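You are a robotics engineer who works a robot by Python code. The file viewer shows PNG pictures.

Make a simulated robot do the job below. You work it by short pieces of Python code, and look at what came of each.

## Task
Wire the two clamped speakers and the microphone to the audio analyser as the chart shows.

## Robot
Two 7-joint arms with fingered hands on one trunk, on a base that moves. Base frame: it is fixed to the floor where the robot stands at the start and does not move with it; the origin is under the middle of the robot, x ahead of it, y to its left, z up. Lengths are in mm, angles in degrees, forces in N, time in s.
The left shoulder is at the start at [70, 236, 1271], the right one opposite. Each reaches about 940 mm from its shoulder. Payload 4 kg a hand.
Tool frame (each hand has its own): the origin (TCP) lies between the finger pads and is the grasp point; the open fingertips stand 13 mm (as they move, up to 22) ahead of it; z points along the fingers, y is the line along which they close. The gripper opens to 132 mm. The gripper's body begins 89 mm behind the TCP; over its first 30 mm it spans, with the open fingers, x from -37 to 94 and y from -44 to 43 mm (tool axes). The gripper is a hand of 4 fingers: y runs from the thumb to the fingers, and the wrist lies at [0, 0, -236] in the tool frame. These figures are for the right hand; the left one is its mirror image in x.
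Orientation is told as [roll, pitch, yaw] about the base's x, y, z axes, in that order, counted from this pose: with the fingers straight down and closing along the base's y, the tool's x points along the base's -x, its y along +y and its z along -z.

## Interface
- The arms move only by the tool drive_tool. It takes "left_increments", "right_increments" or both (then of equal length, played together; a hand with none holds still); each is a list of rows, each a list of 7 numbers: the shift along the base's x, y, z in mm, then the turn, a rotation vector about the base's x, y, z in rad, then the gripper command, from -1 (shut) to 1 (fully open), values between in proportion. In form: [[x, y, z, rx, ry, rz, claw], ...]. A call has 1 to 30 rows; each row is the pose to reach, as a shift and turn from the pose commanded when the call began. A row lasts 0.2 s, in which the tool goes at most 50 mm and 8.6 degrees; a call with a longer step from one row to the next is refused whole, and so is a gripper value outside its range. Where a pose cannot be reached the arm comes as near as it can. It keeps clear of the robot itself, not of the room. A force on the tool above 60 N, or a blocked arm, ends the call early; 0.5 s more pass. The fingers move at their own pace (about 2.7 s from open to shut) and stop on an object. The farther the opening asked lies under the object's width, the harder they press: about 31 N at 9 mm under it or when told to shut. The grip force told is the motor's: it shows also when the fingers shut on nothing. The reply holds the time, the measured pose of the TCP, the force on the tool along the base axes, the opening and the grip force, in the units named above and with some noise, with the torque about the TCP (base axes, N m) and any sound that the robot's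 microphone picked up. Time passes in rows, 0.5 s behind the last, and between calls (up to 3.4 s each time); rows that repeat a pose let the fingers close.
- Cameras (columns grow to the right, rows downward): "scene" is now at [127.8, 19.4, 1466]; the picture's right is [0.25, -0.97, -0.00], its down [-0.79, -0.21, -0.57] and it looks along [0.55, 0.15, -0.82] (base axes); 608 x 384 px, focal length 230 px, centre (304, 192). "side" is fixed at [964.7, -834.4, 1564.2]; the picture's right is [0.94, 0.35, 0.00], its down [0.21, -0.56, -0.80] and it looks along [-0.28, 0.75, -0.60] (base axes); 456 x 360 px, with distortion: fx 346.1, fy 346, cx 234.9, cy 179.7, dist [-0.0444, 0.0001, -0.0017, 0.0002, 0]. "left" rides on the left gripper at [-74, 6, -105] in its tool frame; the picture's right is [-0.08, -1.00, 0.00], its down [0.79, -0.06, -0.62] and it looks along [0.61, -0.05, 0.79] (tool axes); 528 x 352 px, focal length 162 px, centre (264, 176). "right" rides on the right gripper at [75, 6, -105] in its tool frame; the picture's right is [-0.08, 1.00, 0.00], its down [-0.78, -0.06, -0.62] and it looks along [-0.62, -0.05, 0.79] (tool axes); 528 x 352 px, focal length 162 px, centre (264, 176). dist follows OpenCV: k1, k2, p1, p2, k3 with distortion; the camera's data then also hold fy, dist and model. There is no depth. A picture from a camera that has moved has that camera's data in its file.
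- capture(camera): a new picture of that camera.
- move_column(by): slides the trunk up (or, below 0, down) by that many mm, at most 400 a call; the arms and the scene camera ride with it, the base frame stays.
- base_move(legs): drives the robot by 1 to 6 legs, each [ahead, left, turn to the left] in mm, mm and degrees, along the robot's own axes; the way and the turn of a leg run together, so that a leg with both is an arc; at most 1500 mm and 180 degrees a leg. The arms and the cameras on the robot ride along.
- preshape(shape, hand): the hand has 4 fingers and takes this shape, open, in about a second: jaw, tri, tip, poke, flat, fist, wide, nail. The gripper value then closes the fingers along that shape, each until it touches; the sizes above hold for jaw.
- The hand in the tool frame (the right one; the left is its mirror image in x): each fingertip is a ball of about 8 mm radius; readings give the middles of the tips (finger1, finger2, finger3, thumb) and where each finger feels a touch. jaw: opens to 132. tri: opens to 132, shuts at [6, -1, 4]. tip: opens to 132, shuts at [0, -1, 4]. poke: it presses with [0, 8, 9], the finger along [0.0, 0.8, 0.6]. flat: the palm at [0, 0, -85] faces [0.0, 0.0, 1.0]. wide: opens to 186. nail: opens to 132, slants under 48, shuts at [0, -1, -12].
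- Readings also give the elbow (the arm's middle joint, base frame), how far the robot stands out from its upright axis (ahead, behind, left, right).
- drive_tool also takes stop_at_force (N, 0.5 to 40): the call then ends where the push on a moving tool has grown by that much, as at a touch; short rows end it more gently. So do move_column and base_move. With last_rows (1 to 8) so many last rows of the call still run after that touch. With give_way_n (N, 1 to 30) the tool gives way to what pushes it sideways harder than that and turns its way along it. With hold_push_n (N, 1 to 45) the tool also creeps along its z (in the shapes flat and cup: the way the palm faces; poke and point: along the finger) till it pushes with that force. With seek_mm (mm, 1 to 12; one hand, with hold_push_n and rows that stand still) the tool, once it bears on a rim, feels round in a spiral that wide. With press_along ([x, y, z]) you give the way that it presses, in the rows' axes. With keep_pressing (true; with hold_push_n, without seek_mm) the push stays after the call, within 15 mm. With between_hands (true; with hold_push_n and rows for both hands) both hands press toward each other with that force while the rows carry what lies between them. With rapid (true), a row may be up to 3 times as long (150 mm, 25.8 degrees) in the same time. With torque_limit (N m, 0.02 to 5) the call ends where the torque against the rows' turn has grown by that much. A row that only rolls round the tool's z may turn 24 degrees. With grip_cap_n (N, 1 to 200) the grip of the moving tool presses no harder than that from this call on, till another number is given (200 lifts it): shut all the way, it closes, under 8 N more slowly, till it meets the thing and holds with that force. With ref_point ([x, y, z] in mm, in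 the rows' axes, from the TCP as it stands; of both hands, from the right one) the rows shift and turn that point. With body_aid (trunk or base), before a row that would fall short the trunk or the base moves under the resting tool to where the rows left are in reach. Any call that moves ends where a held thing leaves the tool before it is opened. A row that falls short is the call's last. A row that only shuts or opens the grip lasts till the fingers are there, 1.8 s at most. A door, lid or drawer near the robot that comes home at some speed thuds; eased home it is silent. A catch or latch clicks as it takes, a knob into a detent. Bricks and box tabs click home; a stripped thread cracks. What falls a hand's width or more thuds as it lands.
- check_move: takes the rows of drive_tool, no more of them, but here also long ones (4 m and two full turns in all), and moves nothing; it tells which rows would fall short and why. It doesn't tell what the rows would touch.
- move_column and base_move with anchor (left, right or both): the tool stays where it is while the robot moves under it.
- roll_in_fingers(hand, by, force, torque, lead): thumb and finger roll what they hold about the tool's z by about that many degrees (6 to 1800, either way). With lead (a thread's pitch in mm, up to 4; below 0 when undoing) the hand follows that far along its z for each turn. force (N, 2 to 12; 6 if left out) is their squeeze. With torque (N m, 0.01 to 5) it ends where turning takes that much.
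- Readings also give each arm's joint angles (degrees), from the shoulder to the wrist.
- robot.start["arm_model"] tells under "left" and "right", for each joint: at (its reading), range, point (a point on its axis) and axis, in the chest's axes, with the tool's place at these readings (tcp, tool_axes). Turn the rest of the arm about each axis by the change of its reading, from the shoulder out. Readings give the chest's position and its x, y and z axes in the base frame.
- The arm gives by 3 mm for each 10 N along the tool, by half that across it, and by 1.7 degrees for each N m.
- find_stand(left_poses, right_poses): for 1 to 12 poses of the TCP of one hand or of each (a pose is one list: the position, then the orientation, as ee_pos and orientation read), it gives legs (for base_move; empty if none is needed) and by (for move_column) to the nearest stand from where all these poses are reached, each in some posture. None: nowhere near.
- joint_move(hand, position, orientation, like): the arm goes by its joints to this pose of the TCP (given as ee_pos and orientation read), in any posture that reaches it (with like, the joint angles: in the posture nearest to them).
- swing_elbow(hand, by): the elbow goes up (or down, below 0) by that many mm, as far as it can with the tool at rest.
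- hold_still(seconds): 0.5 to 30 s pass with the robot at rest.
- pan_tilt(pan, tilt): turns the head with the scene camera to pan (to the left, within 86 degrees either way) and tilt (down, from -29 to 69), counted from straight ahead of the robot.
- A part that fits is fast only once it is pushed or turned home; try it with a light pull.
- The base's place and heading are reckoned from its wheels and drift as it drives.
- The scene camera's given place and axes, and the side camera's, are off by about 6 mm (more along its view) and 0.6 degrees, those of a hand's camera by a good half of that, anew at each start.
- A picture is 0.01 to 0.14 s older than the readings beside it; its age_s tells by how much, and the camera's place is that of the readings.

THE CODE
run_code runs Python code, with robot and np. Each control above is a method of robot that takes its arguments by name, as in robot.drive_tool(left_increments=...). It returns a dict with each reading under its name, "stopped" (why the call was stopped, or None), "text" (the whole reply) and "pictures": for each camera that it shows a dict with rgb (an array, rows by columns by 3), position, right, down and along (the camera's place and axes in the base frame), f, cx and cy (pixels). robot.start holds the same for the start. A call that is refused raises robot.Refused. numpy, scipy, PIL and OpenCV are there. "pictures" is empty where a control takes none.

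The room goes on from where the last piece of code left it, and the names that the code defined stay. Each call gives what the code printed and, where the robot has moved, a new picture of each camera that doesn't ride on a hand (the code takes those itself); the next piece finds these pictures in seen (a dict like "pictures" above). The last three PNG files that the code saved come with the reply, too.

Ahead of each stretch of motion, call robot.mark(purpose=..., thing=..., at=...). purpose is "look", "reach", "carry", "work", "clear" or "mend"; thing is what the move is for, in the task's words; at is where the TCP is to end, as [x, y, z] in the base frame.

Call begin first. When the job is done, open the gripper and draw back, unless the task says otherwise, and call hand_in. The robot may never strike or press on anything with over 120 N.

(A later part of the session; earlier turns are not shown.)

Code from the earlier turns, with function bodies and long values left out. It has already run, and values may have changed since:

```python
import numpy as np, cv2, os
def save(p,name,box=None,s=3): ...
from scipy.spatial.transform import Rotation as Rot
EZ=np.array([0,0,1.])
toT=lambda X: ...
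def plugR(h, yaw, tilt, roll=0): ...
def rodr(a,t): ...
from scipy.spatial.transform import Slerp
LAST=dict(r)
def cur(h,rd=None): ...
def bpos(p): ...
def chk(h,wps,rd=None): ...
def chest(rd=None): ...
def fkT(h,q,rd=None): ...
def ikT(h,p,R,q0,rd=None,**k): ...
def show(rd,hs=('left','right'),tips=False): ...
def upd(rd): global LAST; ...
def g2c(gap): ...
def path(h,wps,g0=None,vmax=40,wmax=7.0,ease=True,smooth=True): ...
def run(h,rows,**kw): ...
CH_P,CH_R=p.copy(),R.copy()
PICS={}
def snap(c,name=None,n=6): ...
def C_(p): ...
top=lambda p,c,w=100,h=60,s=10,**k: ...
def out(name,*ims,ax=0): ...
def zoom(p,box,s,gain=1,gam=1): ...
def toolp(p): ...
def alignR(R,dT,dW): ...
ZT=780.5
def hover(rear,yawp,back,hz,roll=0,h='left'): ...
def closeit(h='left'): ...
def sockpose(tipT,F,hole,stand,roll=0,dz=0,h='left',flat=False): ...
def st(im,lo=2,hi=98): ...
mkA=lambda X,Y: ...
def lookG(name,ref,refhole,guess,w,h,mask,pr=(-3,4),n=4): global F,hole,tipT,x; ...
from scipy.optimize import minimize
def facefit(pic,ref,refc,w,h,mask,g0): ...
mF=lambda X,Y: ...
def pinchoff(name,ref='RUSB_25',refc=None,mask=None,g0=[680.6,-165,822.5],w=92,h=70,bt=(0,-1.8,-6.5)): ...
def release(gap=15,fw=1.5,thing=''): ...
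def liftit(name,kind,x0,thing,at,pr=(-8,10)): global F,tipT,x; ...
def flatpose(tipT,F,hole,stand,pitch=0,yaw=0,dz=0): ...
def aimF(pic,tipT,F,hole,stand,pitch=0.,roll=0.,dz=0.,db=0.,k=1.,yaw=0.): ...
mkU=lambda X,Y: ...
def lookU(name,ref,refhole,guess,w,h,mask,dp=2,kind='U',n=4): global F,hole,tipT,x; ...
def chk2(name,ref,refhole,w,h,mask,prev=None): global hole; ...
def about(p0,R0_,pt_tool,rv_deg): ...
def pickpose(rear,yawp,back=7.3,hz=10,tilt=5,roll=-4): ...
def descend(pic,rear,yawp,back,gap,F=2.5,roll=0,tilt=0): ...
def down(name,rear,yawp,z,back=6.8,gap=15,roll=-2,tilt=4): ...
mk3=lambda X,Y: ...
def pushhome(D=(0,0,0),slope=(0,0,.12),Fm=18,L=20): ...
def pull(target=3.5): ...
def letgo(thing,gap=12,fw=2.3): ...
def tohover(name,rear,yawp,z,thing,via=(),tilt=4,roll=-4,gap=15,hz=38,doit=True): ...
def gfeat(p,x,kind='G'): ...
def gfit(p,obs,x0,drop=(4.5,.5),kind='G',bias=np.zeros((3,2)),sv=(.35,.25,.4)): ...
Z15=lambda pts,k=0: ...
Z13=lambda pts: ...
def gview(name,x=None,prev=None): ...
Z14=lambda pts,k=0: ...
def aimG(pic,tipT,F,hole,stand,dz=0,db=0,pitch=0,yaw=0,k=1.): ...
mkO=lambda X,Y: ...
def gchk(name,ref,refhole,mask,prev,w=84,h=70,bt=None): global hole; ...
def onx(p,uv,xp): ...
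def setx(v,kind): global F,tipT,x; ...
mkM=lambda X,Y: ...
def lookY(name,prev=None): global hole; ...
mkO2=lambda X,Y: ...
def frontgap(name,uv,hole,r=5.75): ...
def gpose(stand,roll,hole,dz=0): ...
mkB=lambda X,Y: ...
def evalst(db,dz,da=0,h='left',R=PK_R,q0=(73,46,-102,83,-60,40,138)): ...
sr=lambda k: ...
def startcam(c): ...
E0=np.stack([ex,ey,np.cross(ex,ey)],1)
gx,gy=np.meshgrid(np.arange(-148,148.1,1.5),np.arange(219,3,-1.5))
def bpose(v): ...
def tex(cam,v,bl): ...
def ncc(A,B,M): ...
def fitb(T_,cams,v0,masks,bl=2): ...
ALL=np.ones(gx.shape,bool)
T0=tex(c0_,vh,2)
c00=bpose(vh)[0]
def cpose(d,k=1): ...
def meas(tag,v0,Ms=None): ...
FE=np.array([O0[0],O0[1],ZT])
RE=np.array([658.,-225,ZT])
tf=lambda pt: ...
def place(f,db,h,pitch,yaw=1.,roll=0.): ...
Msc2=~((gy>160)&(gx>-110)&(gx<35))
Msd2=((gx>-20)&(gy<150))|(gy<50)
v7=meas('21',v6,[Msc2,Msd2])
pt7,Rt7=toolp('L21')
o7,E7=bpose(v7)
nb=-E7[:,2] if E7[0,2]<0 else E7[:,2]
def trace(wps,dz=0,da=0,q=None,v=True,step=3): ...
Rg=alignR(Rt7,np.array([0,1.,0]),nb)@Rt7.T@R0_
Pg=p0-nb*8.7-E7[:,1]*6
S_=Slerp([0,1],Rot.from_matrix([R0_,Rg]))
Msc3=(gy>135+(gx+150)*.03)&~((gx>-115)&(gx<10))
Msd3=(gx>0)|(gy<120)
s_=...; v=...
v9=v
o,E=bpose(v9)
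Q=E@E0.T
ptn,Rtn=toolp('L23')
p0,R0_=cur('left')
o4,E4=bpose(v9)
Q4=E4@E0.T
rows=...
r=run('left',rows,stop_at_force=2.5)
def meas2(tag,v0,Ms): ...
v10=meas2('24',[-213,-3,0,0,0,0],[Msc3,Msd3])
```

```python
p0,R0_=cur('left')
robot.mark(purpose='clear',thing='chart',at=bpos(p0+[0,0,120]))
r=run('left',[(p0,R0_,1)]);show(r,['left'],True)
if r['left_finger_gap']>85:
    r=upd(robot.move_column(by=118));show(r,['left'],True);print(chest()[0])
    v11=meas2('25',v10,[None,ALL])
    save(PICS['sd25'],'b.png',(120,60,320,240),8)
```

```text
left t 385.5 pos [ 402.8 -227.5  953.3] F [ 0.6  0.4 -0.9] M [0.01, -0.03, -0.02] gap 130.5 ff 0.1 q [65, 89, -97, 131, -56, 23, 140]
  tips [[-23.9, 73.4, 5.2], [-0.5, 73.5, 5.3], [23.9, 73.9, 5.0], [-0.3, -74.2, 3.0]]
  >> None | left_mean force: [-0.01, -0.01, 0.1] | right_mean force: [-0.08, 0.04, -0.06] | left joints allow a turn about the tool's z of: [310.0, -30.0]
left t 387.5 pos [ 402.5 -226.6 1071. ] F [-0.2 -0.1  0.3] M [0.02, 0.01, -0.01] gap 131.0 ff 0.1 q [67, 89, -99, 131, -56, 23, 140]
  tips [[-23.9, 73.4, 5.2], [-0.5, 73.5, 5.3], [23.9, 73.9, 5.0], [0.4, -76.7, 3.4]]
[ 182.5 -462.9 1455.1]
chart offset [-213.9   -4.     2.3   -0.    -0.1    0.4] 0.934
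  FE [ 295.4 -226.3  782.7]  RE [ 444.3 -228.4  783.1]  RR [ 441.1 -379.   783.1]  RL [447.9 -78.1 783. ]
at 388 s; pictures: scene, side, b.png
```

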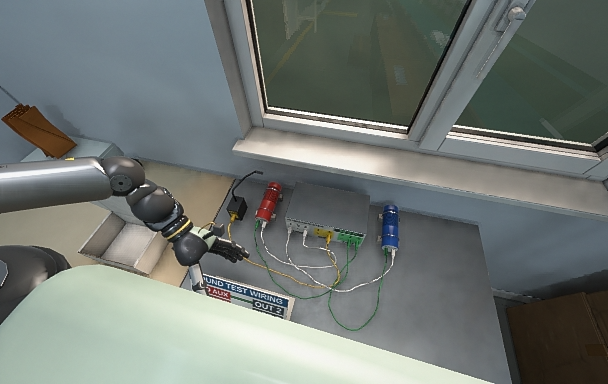

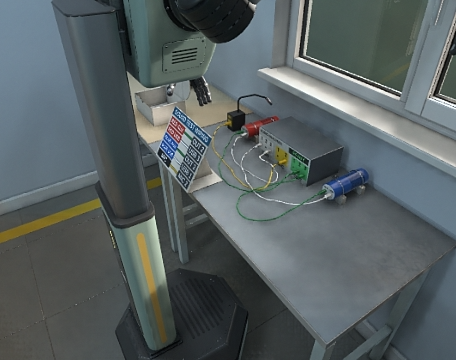

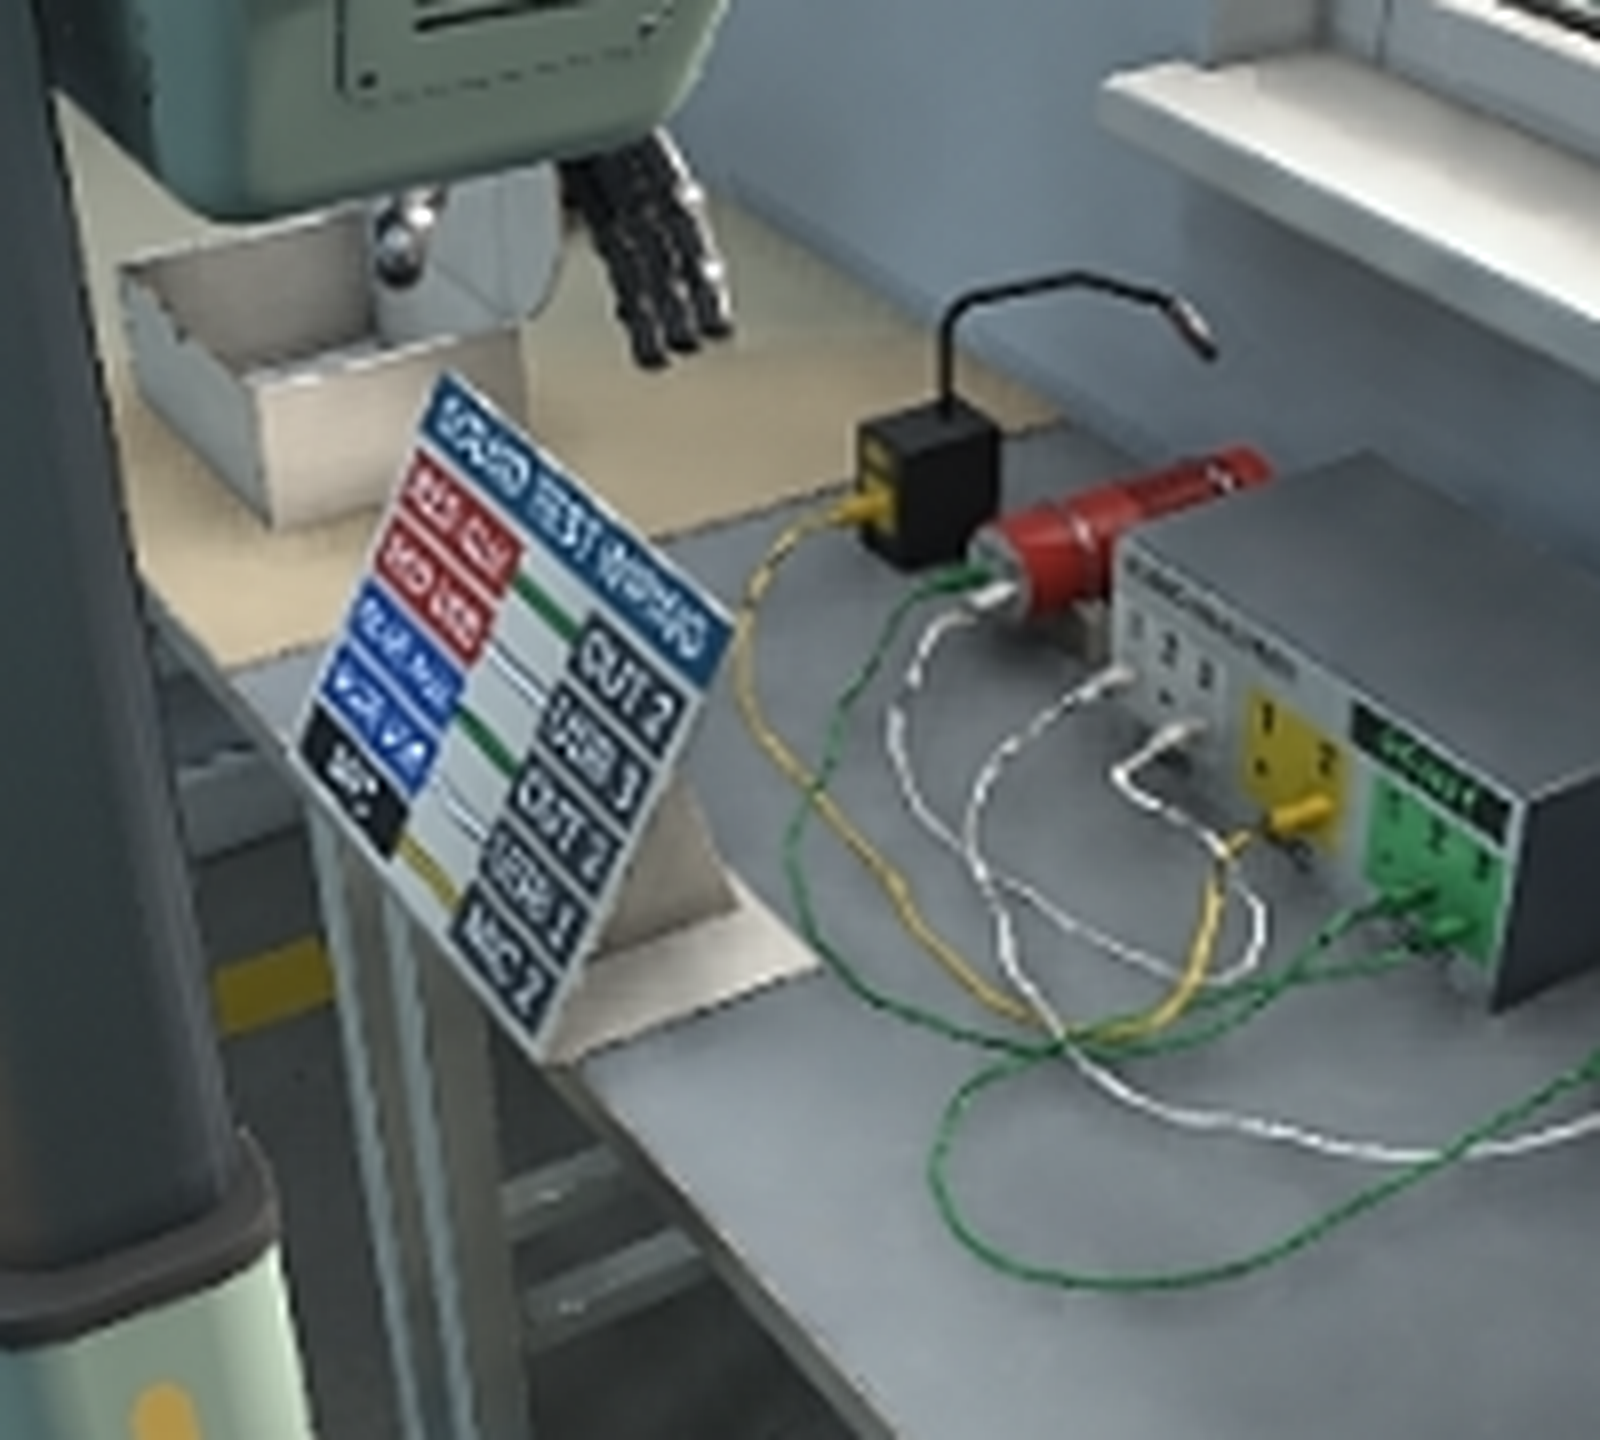

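```python
from scipy.optimize import brentq
oB,EB_=bpose(v11);nB=-EB_[:,2] if EB_[0,2]<0 else EB_[:,2]
TIPS=np.array([[23.9,73.6,5.1],[0,73.5,5.3],[-23.9,73.5,5.1],[0,-75.5,3.2]])
def pushpose(tilt,roll,b=-243,hmin=15):
    f=lambda y:(lambda T:(T[0]-T[3])@nB)(TIPS@plugR('left',y,tilt,roll).T)
    y=brentq(f,-30,30);R=plugR('left',y,tilt,roll);T=TIPS@R.T
    P=np.array([0,b,ZT+hmin-T[:,2].min()]);P[0]=((oB-P-T[0])@nB-8)/nB[0]
    return P,R,y
HC=np.array([[xx,yy,zz] for xx in(-33,0,33) for yy,zz in[(74,14),(83,2),(75,-30),(55,-70)]]+[[xx,yy,zz] for xx in(-11,11) for yy,zz in[(-76,14),(-86,0),(-72,-35),(-55,-70)]]+[[xx,yy,zz] for xx in(-42,0,42) for yy in(-46,0,46) for zz in(-89,-138,-190,-236)]+[[-96,yy,zz] for yy in(-10,22) for zz in(-89,-125)],float)
def dboard(p,R):
    L=(HC@R.T+p-oB)@EB_;d=np.abs(L)-[151,112,2];return np.linalg.norm(np.maximum(d,0),axis=1).min()
p0,R0_=cur('left')
def around(P,R):
    Sx=Slerp([0,1],Rot.from_matrix([R0_,R]));sr=lambda k:Sx([k]).as_matrix()[0]
    return [(np.array([345,-228,1035.]),sr(.3),1),(np.array([295,-236,955.]),sr(.65),1),(P+[-16,0,55],sr(.95),1),(P+[-12,0,0],R,1)]
for tilt,roll in((0,0),(0,-8),(0,-14),(-6,-8),(6,-8)):
    P,R,y=pushpose(tilt,roll);W=around(P,R)
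    print(tilt,roll,round(y,1),P,trace(W,v=False),trace(W+[(P+[195,0,0],R,1)],v=False),'clear',min(dboard(p,R_) for p,R_,_ in path('left',W)[:-3]).round(),chk('left',[(p,R_) for p,R_,_ in path('left',W)]+[(P+[195,0,0],R)]).split('\nleft fingertips')[0])
```

```text
0 0 -11.1 [ 282.4 -243.   800.8] (np.float64(0.0), np.float64(3.8), array([ 10.,  58., -97., 118.,  -7., -59.,   0.])) (np.float64(0.0), np.float64(3.8), array([ 23.,  49., -73., 103., -55., -46.,  23.])) clear 5.0 every row is in reach
0 -8 -6.5 [ 287.2 -243.   809.2] (np.float64(0.0), np.float64(4.1), array([  3.,  63., -88., 119.,  -8., -47.,   1.])) (np.float64(0.0), np.float64(4.1), array([ 22.,  53., -72., 104., -50., -35.,  21.])) clear 5.0 every row is in reach
0 -14 -3.1 [ 291.6 -243.   816.9] (np.float64(0.0), np.float64(4.3), array([  2.,  67., -87., 119.,  -8., -38.,   3.])) (np.float64(0.0), np.float64(4.3), array([ 22.,  57., -72., 104., -45., -27.,  21.])) clear 6.0 every row is in reach
-6 -8 -7.0 [ 287.  -243.   809.2] (np.float64(0.0), np.float64(6.5), array([ 10.,  62., -88., 118., -27., -45.,  15.])) (np.float64(0.0), np.float64(6.5), array([ 30.,  51., -77.,  99., -57., -29.,  27.])) clear 2.0 every row is in reach
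6 -8 -6.0 [ 287.5 -243.   809.2] (np.float64(0.0), np.float64(1.9), array([ -3.,  63., -89., 119.,  11., -46., -13.])) (np.float64(0.0), np.float64(1.9), array([ 16.,  56., -69., 107., -39., -39.,  15.])) clear 5.0 every row is in reach
at 388 s; pictures: scene, side
```

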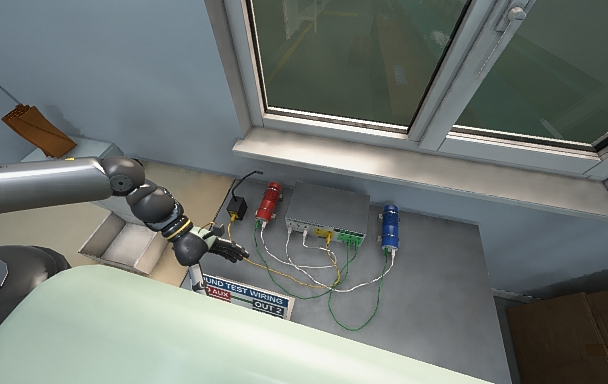

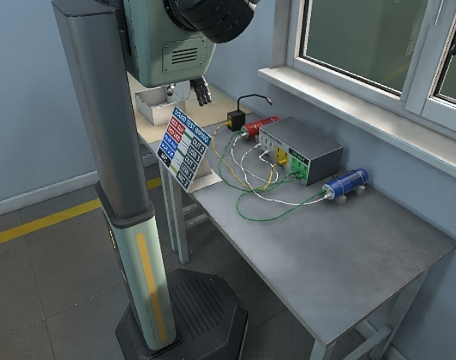

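```python
P,R,y=pushpose(0,-6)
Sx=Slerp([0,1],Rot.from_matrix([R0_,R]));sr=lambda k:Sx([k]).as_matrix()[0]
W=[(np.array([350,-228,1058.]),sr(.3),1),(np.array([305,-234,1015.]),sr(.6),1),(np.array([280,-240,930.]),sr(.85),1),(P+[-16,0,50],R,1),(P+[-13,0,0],R,1)]
rowsP=path('left',W,vmax=30);q=np.array(LAST['left_joint angles'])
for p,R_,_ in rowsP:
    q,e,m=ikT('left',p,R_,q,it=10,k=.4);print(p,q.round(),round(e,1),round(m),dboard(p,R_).round(),fkT('left',q)[2][3].round())
print(P,y,chk('left',[(p,R_) for p,R_,_ in rowsP]+[(P+[195,0,0],R)]).split('\nleft fingertips')[0])
```

```text
[ 399.  -226.7 1070.1] [ 64.  89. -96. 131. -57.  22. 138.] 0.0 13 58.0 [ 298.  116. 1435.]
[ 389.5 -227.  1067.8] [ 61.  88. -93. 133. -59.  20. 134.] 0.0 11 55.0 [ 300.  116. 1433.]
[ 379.  -227.3 1065.2] [ 59.  88. -91. 135. -60.  17. 129.] 0.0 9 51.0 [ 303.  115. 1431.]
[ 368.6 -227.5 1062.6] [ 57.  87. -90. 137. -62.  14. 124.] 0.0 7 48.0 [ 305.  115. 1429.]
[ 358.1 -227.8 1060. ] [ 56.  87. -88. 139. -63.  10. 120.] 0.0 5 45.0 [ 307.  114. 1427.]
[ 348.2 -228.4 1055.3] [ 54.  86. -88. 141. -64.   6. 116.] 0.0 3 42.0 [ 310.  113. 1423.]
[ 339.1 -229.5 1047.5] [ 53.  85. -88. 143. -65.   1. 111.] 0.0 1 36.0 [ 315.  112. 1417.]
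[ 330.1 -230.7 1039. ] [ 51.  83. -88. 144. -65.  -4. 107.] 2.9 0 31.0 [ 321.  110. 1410.]
[ 321.2 -231.8 1030.4] [ 49.  82. -89. 144. -65.  -9. 103.] 15.3 0 30.0 [ 325.  108. 1402.]
[ 312.2 -233.  1021.9] [ 47.  80. -90. 144. -65. -15.  98.] 26.6 0 34.0 [ 330.  106. 1394.]
[ 304.3 -234.3 1009.4] [ 45.  78. -92. 144. -65. -22.  93.] 30.0 0 37.0 [ 334.  103. 1383.]
[ 297.9 -235.7  990.8] [ 41.  76. -93. 144. -63. -29.  86.] 20.2 0 39.0 [ 338.   98. 1367.]
[ 291.9 -237.1  970.5] [ 36.  74. -94. 144. -59. -37.  77.] 4.0 0 40.0 [ 337.   93. 1352.]
[ 285.9 -238.6  950.2] [ 31.  72. -94. 142. -54. -43.  66.] 0.0 2 42.0 [ 331.   90. 1338.]
[ 280.4 -239.9  927.9] [ 24.  71. -93. 139. -46. -49.  52.] 0.0 5 42.0 [ 320.   88. 1326.]
[ 275.9 -241.2  901. ] [ 17.  70. -93. 136. -33. -53.  34.] 0.0 8 39.0 [ 305.   86. 1315.]
[ 272.1 -242.3  872. ] [ 11.  69. -93. 131. -18. -55.  14.] 0.0 13 35.0 [ 290.   82. 1302.]
[ 270.8 -242.9  843. ] [  7.  66. -92. 126.  -9. -53.   2.] 0.0 18 22.0 [ 282.   74. 1286.]
[ 272.1 -243.   816.3] [  5.  63. -90. 121.  -8. -51.   1.] 0.0 23 8.0 [ 278.   66. 1271.]
[ 272.7 -243.   806.6] [  3.  62. -89. 119.  -8. -50.  -0.] 0.0 25 2.0 [ 274.   63. 1265.]
[ 285.7 -243.   806.6] -7.677588847369667 left hand would fall short: row 8, 9, 10, 11, 12, 13, 14 (row 8: joint 4 at its end (1 is at the shoulder); short by 6.0 mm and 3.0 degrees; another posture of the arm reaches the last pose; with body_aid the robot looks for a place from which the rows are in reach)
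at 388 s; pictures: scene, side
```

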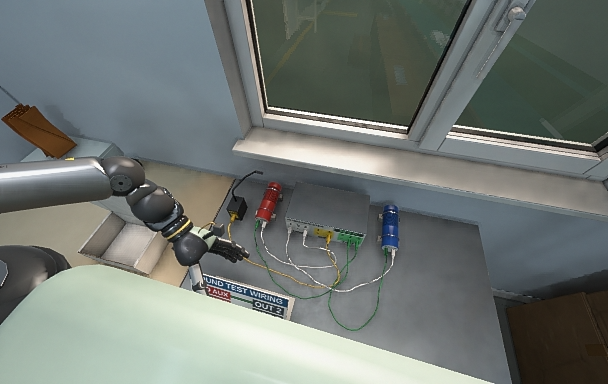

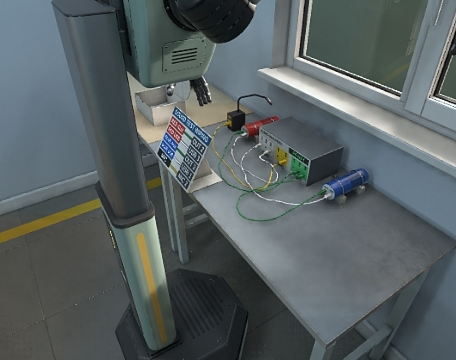

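```python
qn=np.array(LAST['left_joint angles']);SH=fkT('left',qn)[2][1]
def wd(q4):
    q=qn.copy();q[3]=q4;return np.linalg.norm(fkT('left',q)[2][5]-SH)
dmin=wd(139);print(dmin,wd(144))
def mkW(v): return [(np.array([v[0],v[1],v[2]]),sr(np.clip(v[3],0,1)),1),(np.array([v[4],v[5],v[6]]),sr(np.clip(v[7],0,1)),1),(P+[-10,0,70],R,1),(P+[-16,0,0],R,1)]
def cost(v):
    W=mkW(v);K=[(p0,R0_)]+[(w[0],w[1]) for w in W[:3]];c=0;L=0;ks=[0,np.clip(v[3],0,1),np.clip(v[7],0,1),1]
    for i in range(3):
        L+=max(np.linalg.norm(K[i+1][0]-K[i][0]),abs(ks[i+1]-ks[i])*400)
        for t in np.linspace(0,1,6):
            p=K[i][0]+(K[i+1][0]-K[i][0])*t;R_=sr(ks[i]+(ks[i+1]-ks[i])*t)
            c+=max(0,24-dboard(p,R_))**2+max(0,dmin-np.linalg.norm(p-R_[:,2]*236-SH))**2
    return c+L
s=minimize(cost,[375,-215,1040,.45,330,-215,985,.8],method='Powell',options=dict(maxiter=8,xtol=.05,ftol=1e-3));print(s.x.round(2).tolist(),s.fun)
W=mkW(s.x);rowsP=path('left',W,vmax=30);q=qn.copy()
for p,R_,_ in rowsP:
    q,e,m=ikT('left',p,R_,q,it=10,k=.4);print(p,q.round(),round(e,1),round(m),dboard(p,R_).round())
print(chk('left',[(p,R_) for p,R_,_ in rowsP]+[(P+[195,0,0],R)]).split('\nleft fingertips')[0])
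```

```text
301.8769835087987 275.9349496571566
[360.09, -134.2, 1060.4, 0.29, 332.46, -98.96, 1052.51, 0.41] 400.0
[ 399.6 -220.4 1070.3] [ 64.  89. -96. 130. -58.  23. 137.] 0.0 14 58.0
[ 391.7 -203.1 1068.3] [ 61.  90. -93. 130. -61.  22. 130.] 0.0 14 56.0
[ 383.1 -184.2 1066.1] [ 59.  92. -90. 130. -64.  22. 121.] 0.0 14 54.0
[ 374.4 -165.4 1064. ] [ 57.  93. -88. 130. -66.  20. 113.] 0.0 14 51.0
[ 365.7 -146.6 1061.8] [ 54.  95. -85. 130. -67.  19. 105.] 0.0 14 49.0
[ 355.1 -128.6 1059. ] [ 50.  97. -83. 131. -68.  17.  97.] 0.0 13 46.0
[ 342.5 -111.9 1055.2] [ 46. 100. -81. 132. -67.  14.  89.] 0.0 12 43.0
[ 332.1 -106.4 1046.5] [ 42. 101. -80. 133. -64.  10.  82.] 0.0 11 38.0
[ 325.5 -116.7 1030.8] [ 38.  99. -80. 136. -61.   4.  79.] 0.0 8 29.0
[ 319.8 -131.1 1013.3] [ 35.  97. -80. 137. -59.  -4.  75.] 0.0 7 24.0
[ 314.1 -145.4  995.8] [ 32.  93. -81. 138. -57. -11.  71.] 0.0 6 23.0
[ 308.5 -159.8  978.2] [ 29.  90. -82. 139. -54. -19.  66.] 0.0 5 24.0
[ 302.8 -174.1  960.7] [ 26.  86. -83. 139. -52. -27.  61.] 0.0 5 26.0
[ 297.2 -188.4  943.2] [ 22.  82. -84. 139. -48. -34.  54.] 0.0 5 28.0
[ 291.5 -202.8  925.7] [ 18.  78. -85. 138. -43. -41.  46.] 0.0 6 30.0
[ 285.9 -217.1  908.2] [ 14.  75. -86. 136. -36. -48.  35.] 0.0 8 33.0
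[ 280.2 -231.4  890.6] [  9.  72. -86. 134. -26. -53.  20.] 0.0 10 35.0
[ 275.7 -240.9  869.3] [  5.  69. -87. 131. -13. -55.   5.] 0.0 13 31.0
[ 272.7 -243.   842.3] [  2.  66. -87. 126. -10. -53.   1.] 0.0 18 20.0
[ 270.5 -243.   816.1] [  1.  63. -86. 121.  -8. -51.  -1.] 0.0 23 9.0
[ 269.7 -243.   806.6] [ -0.  62. -85. 119.  -8. -50.  -2.] 0.0 25 5.0
every row is in reach
at 388 s; pictures: scene, side
```

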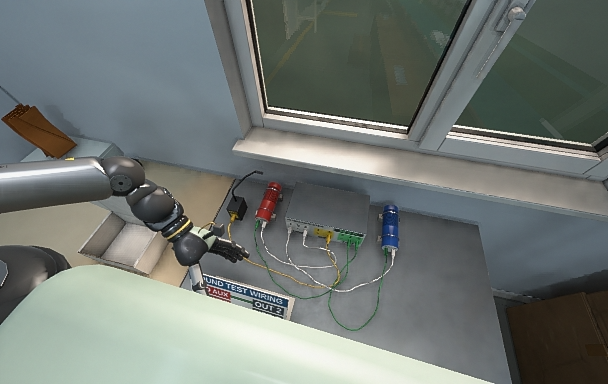

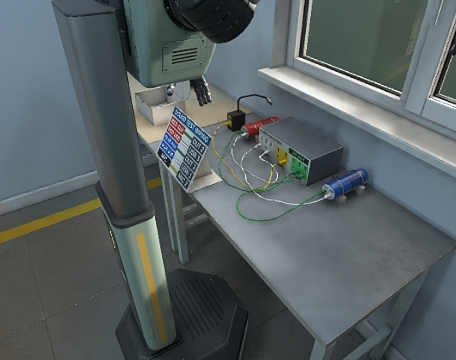

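```python
dmin=wd(140)
def cost2(v):
    W=mkW(v);K=[p0]+[w[0] for w in W[:3]];ks=[0,np.clip(v[3],0,1),np.clip(v[7],0,1),1]
    return cost(v)+sum(np.linalg.norm(K[i+1]-K[i]) for i in range(3))*1.5
s=minimize(cost2,[365,-195,1050,.35,325,-180,1000,.65],method='Powell',options=dict(maxiter=10,xtol=.05,ftol=1e-4));print(s.x.round(2).tolist(),s.fun)
W=mkW(s.x);rowsP=path('left',W,vmax=30);q=qn.copy();cl=[]
for p,R_,_ in rowsP:
    q,e,m=ikT('left',p,R_,q,it=10,k=.4);cl.append(dboard(p,R_))
print(np.round(cl).tolist(),[round(p[1]) for p,_,_ in rowsP])
t=chk('left',[(p,R_) for p,R_,_ in rowsP]+[(P+[195,0,0],R)]);print(t.split('\nleft fingertips')[0])
if t.startswith('every') and min(cl[:-3])>18:
    robot.mark(purpose='reach',thing='chart (lower edge, to slide it back)',at=bpos(P))
    r=run('left',rowsP);show(r,['left'],True);print('elbow',toT(np.array(r['left_elbow'])))
    v12=meas2('26',v11,[None,(gx>40)|(gy>215)])
    save(PICS['sd26'],'b.png',(120,60,320,240),8);save(PICS['L26'],'l.png',s=2)
```

```text
[343.12, -172.57, 1043.86, 0.44, 318.86, -156.93, 1011.85, 0.55] 849.2384864116475
[58.0, 56.0, 53.0, 50.0, 47.0, 44.0, 40.0, 36.0, 27.0, 22.0, 23.0, 24.0, 26.0, 28.0, 30.0, 33.0, 35.0, 31.0, 20.0, 9.0, 5.0] [-224, -218, -211, -203, -196, -189, -182, -175, -167, -162, -167, -178, -189, -200, -212, -223, -234, -241, -243, -243, -243]
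every row is in reach
left t 392.2 pos [ 269.2 -245.5  808.3] F [-0.6  0.   0.2] M [-0.01, -0.02, 0.04] gap 131.0 ff 0.0 q [29, 58, -121, 119, -1, -50, 10]
  tips [[-23.9, 73.4, 5.2], [-0.5, 73.5, 5.3], [23.9, 73.9, 5.0], [0.4, -76.7, 3.4]]
  >> None | left joints allow a turn about the tool's z of: [190.0, -180.0]
elbow [ 345.9   50.4 1271.2]
chart offset [-213.9   -4.     2.3   -0.    -0.1    0.4] 0.938
  FE [ 295.4 -226.3  782.7]  RE [ 444.3 -228.4  783.1]  RR [ 441.1 -379.   783.1]  RL [447.9 -78.1 783. ]
at 392 s; pictures: scene, side, b.png, l.png
```

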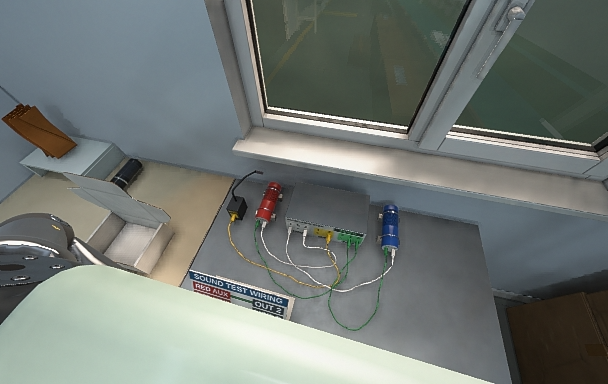

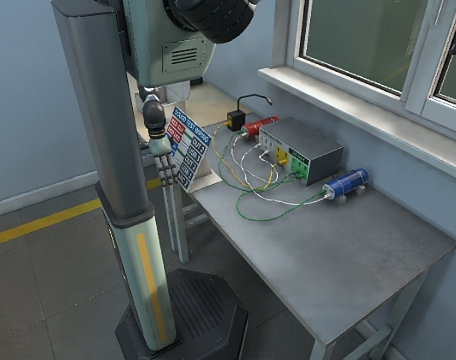

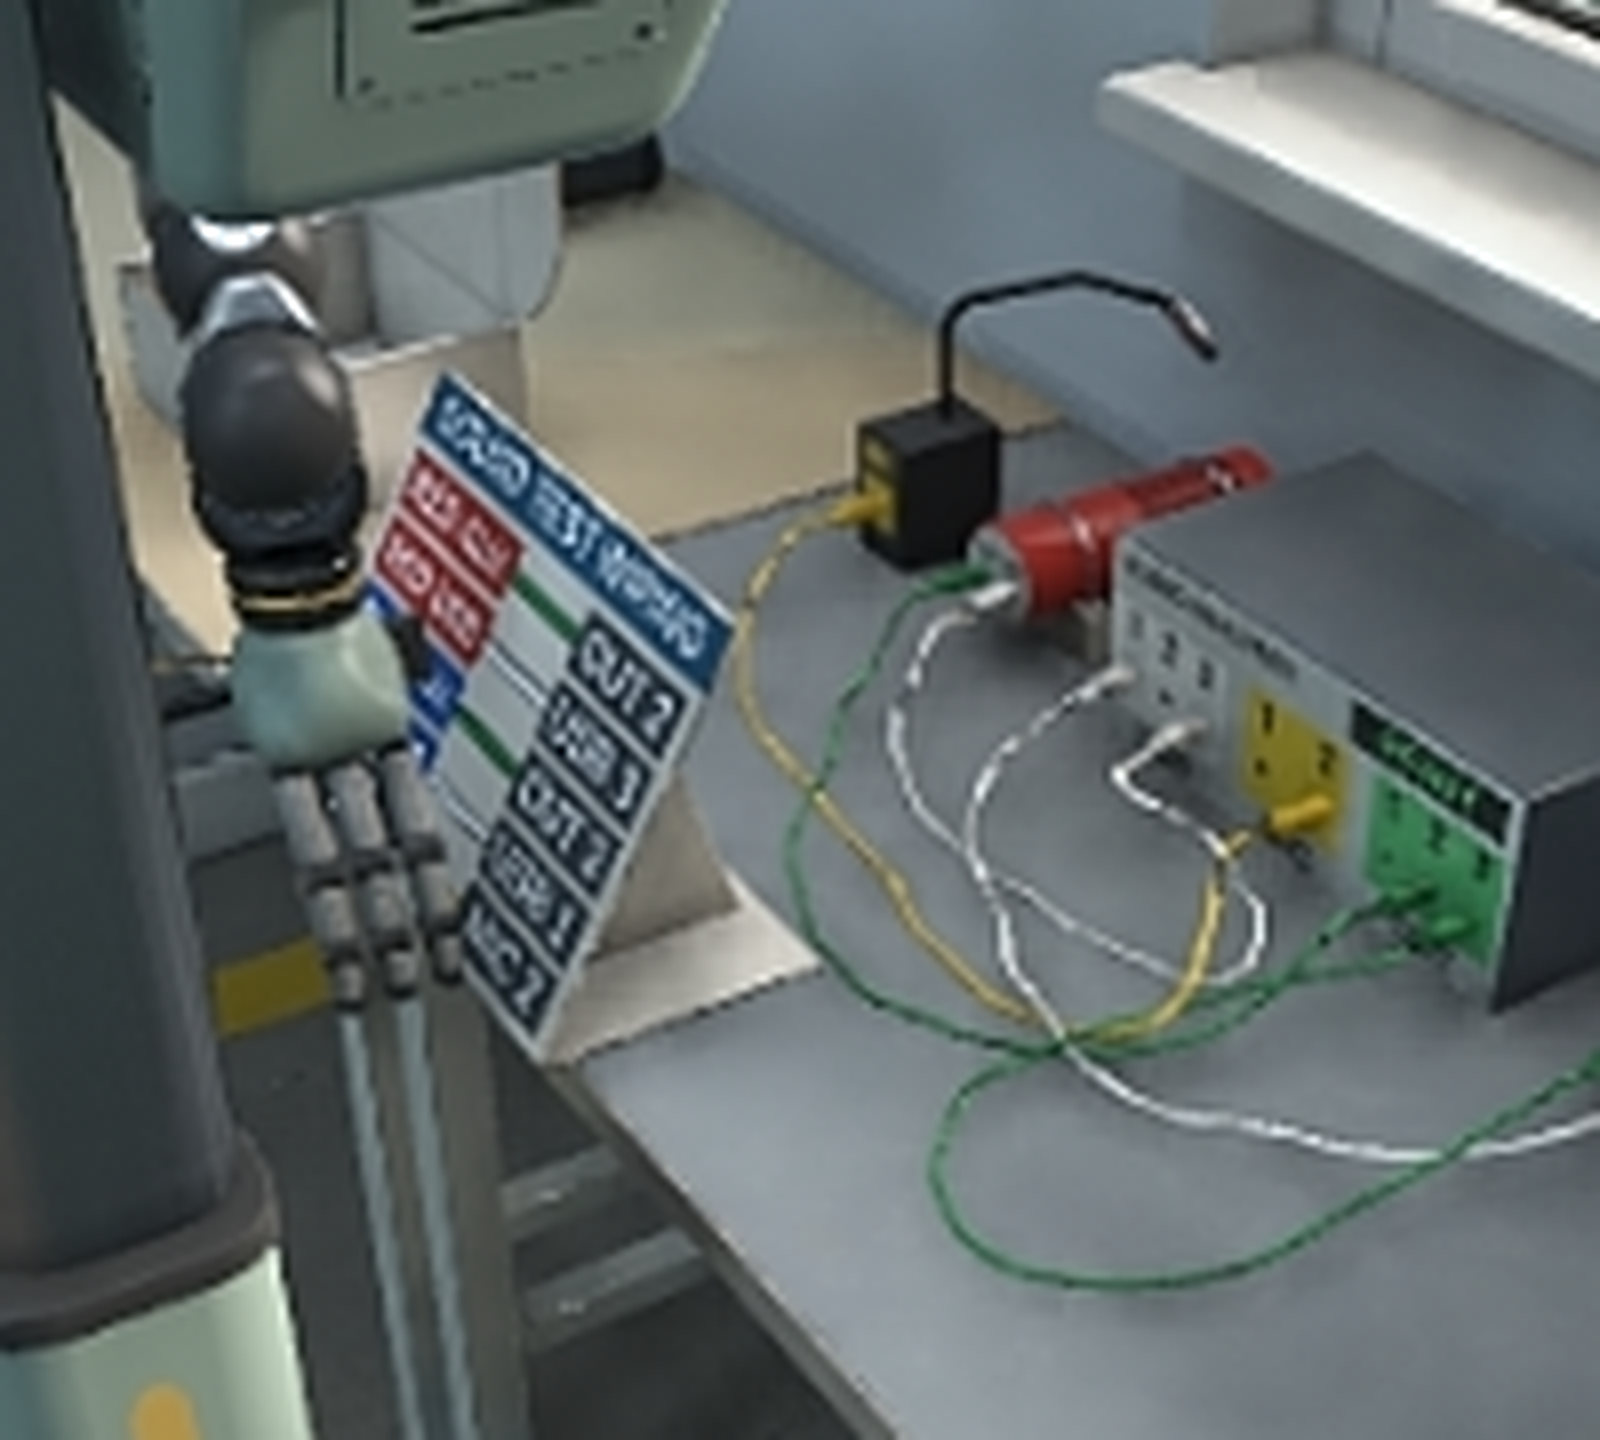

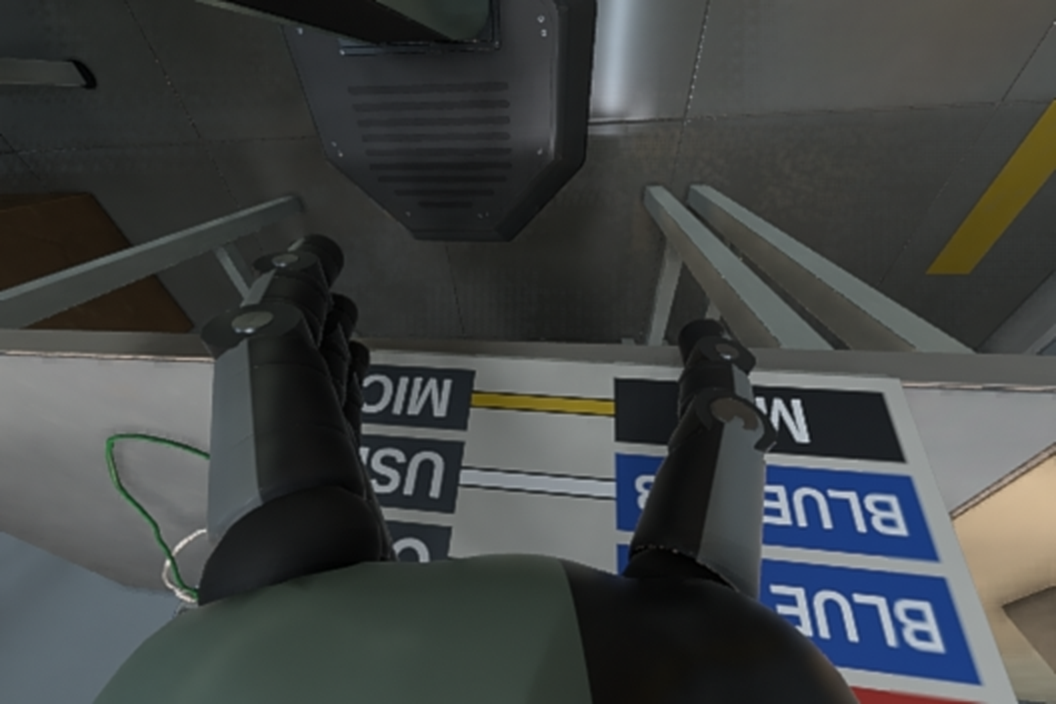

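```python
p0,R0_=cur('left')
robot.mark(purpose='mend',thing='chart: slide it back to its place, flat',at=bpos(P+[190,0,0]))
r=run('left',[(p0+[s,0,0],R0_,1) for s in np.arange(5,126,5.)],stop_at_force=5);show(r,['left'],True)
d=cur('left')[0][0]-P[0]
Mp=(gx>60)|(gy>150)
v13=meas2('27',v12+[d,0,0,0,0,0],[None,Mp])
save(PICS['sd27'],'b.png',(150,90,340,240),9);save(PICS['sc27'],'a.png',(170,170,420,350),7)
```

```text
left t 397.6 pos [ 395.3 -244.7  809.2] F [-1.6 -0.6  1.3] M [-0.06, -0.02, -0.05] gap 130.9 ff 0.0 q [40, 56, -110, 114, -30, -40, 28]
  tips [[-23.9, 73.4, 5.2], [-0.5, 73.5, 5.3], [23.9, 73.9, 5.0], [0.4, -76.7, 3.4]]
  >> None | left_touch: [-, -, [28.2, 73.5, 9.5], [6.2, -83.2, 10.4]] | left joints allow a turn about the tool's z of: [210.0, -160.0]
chart offset [-106.9   -2.9   -0.     0.1   -0.1   -1.8] 0.885
  FE [ 402.5 -222.9  780.3]  RE [ 551.2 -230.5  780.7]  RR [ 542.5 -380.9  780.3]  RL [560.3 -80.4 781. ]
at 398 s; pictures: scene, side, b.png, a.png
```

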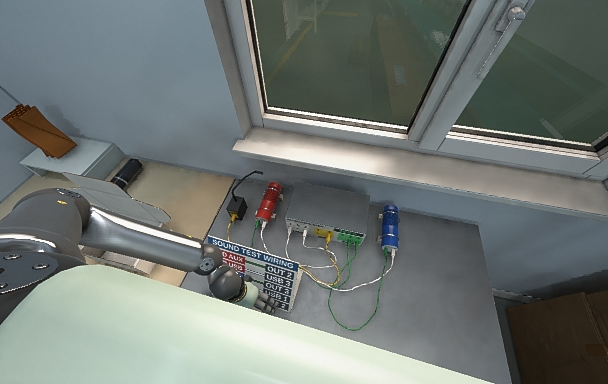

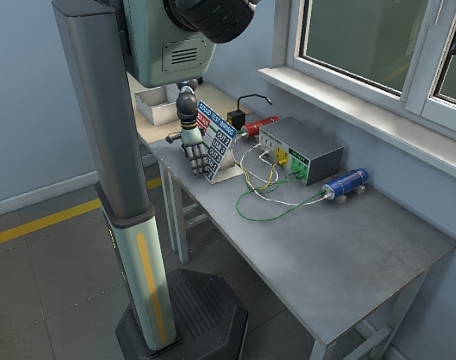

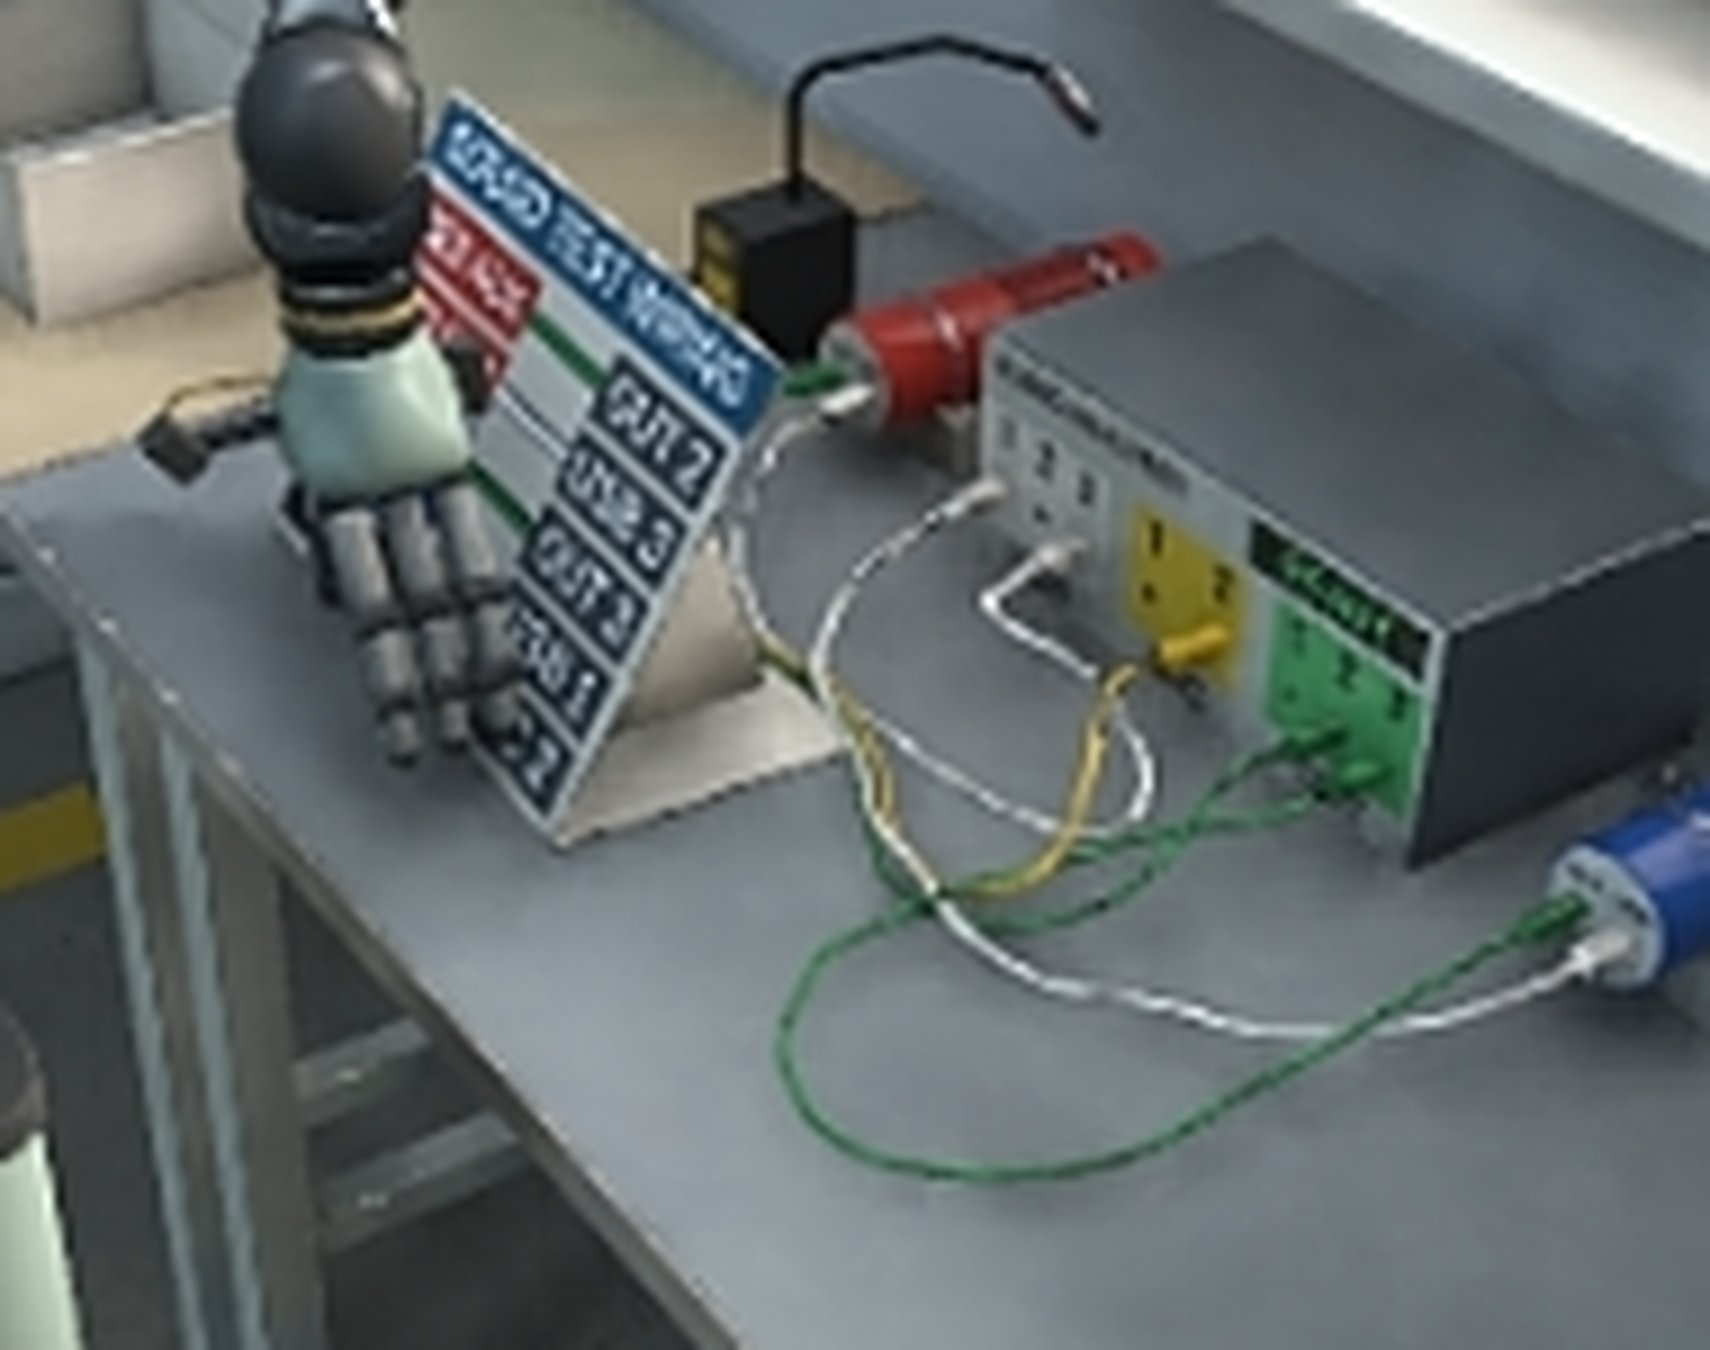

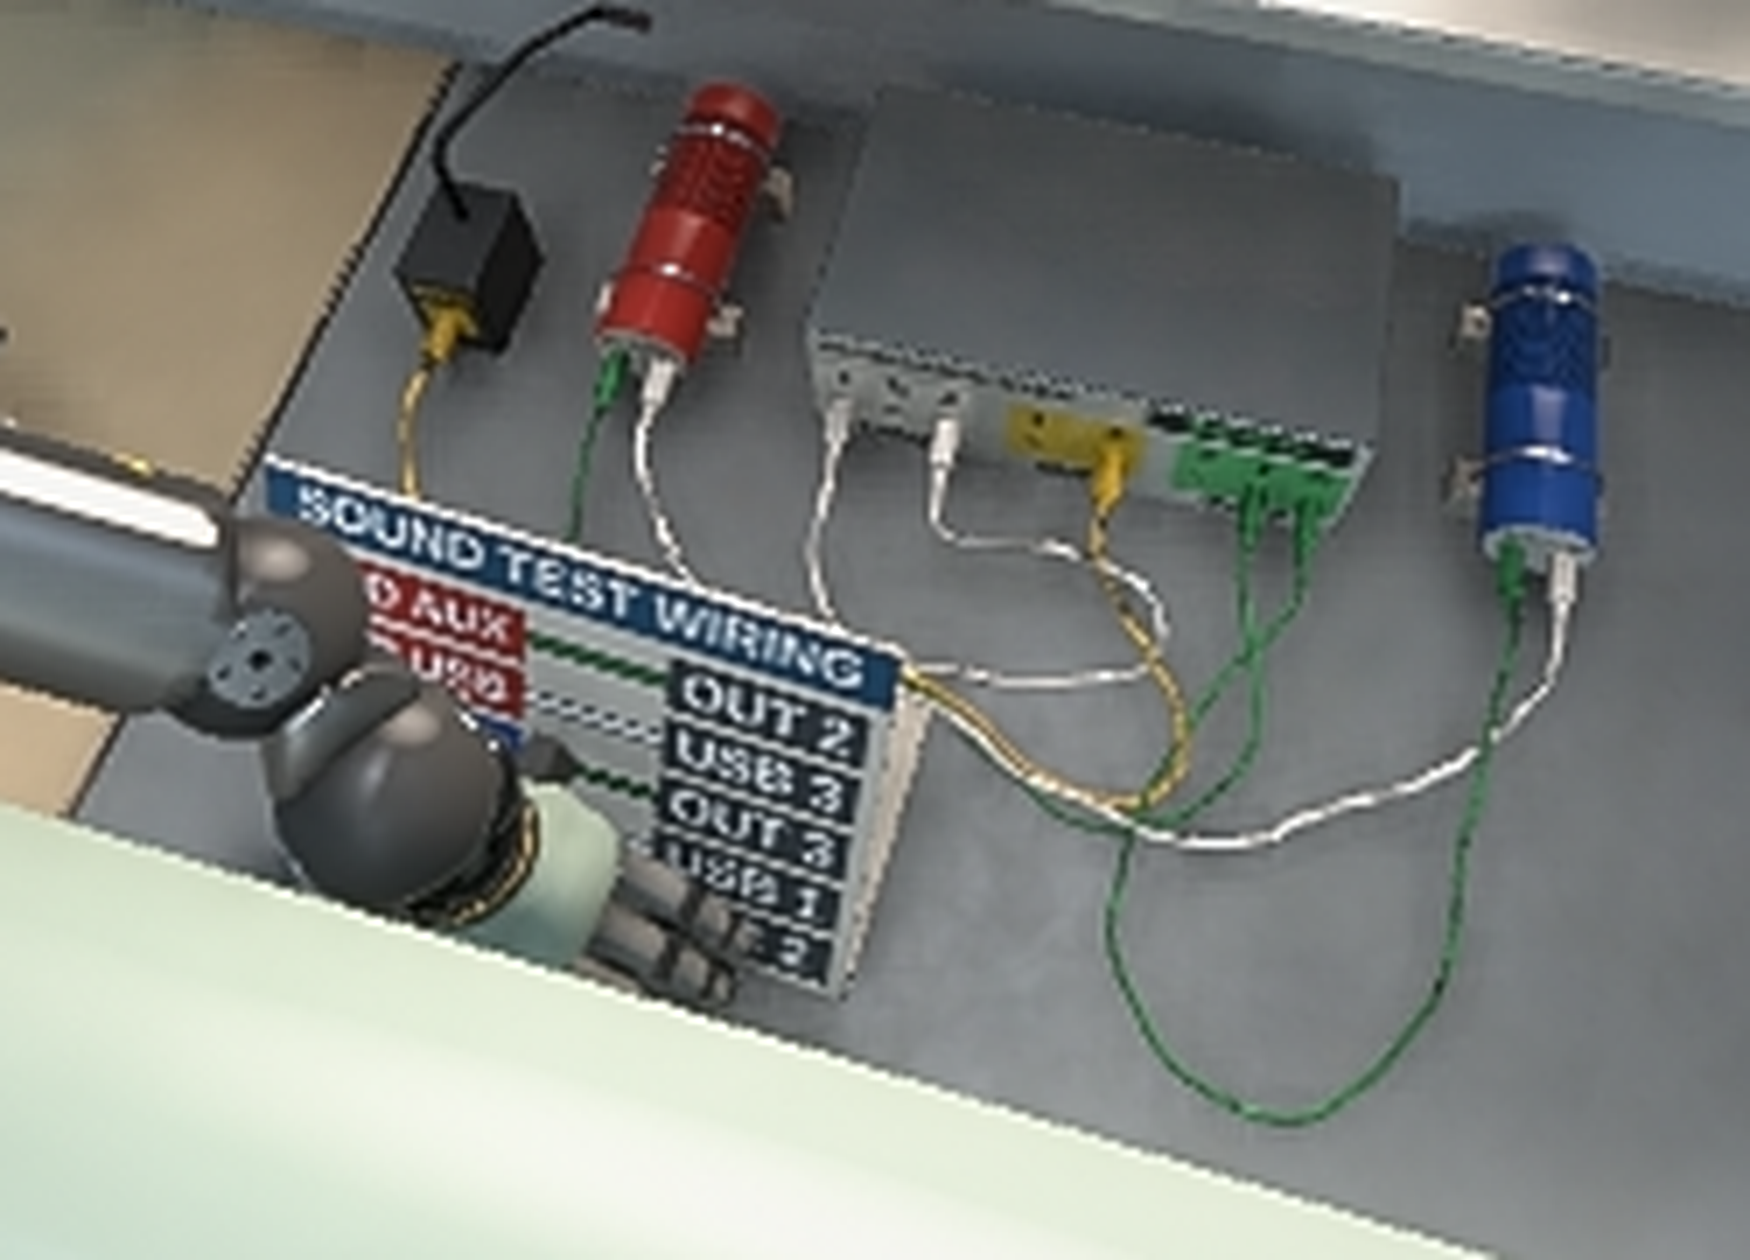

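```python
p0,R0_=cur('left')
r=run('left',[(p0+[s,0,0],rodr(EZ,np.radians(2.0*s/50))@R0_,1) for s in np.arange(5,51,5.)],stop_at_force=3);show(r,['left'],True)
d=cur('left')[0][0]-p0[0]
v14=meas2('28',v13+[d,0,0,0,0,2],[None,Mp])
save(PICS['sd28'],'b.png',(170,90,340,230),10);save(PICS['sc28'],'a.png',(190,180,410,330),8)
```

```text
left t 400.2 pos [ 436.4 -243.3  808.8] F [ 0.2  0.9 -0.9] M [-0.02, -0.0, 0.03] gap 131.3 ff 0.0 q [43, 55, -106, 110, -35, -36, 32]
  tips [[-23.9, 73.4, 5.2], [-0.5, 73.5, 5.3], [22.9, 72.9, 6.5], [1.0, -75.2, 4.2]]
  >> stopped in row 10 (left hand): the force on the tool changed by as much as was asked; the commanded pose now lies on the row's line, as far along as the tool got | left joints allow a turn about the tool's z of: [220.0, -150.0] | stopped in row 10 (left hand): the force on the tool changed by as much as was asked; the commanded pose now lies on the row's line, as far along as the tool got
chart offset [-62.6  -2.4   0.3  -0.   -0.5  -0.4] 0.887
  FE [ 447.2 -224.1  780.4]  RE [ 596.1 -228.1  781.5]  RR [ 591.  -378.7  781.6]  RL [601.6 -77.8 781.5]
at 400 s; pictures: scene, side, b.png, a.png
```

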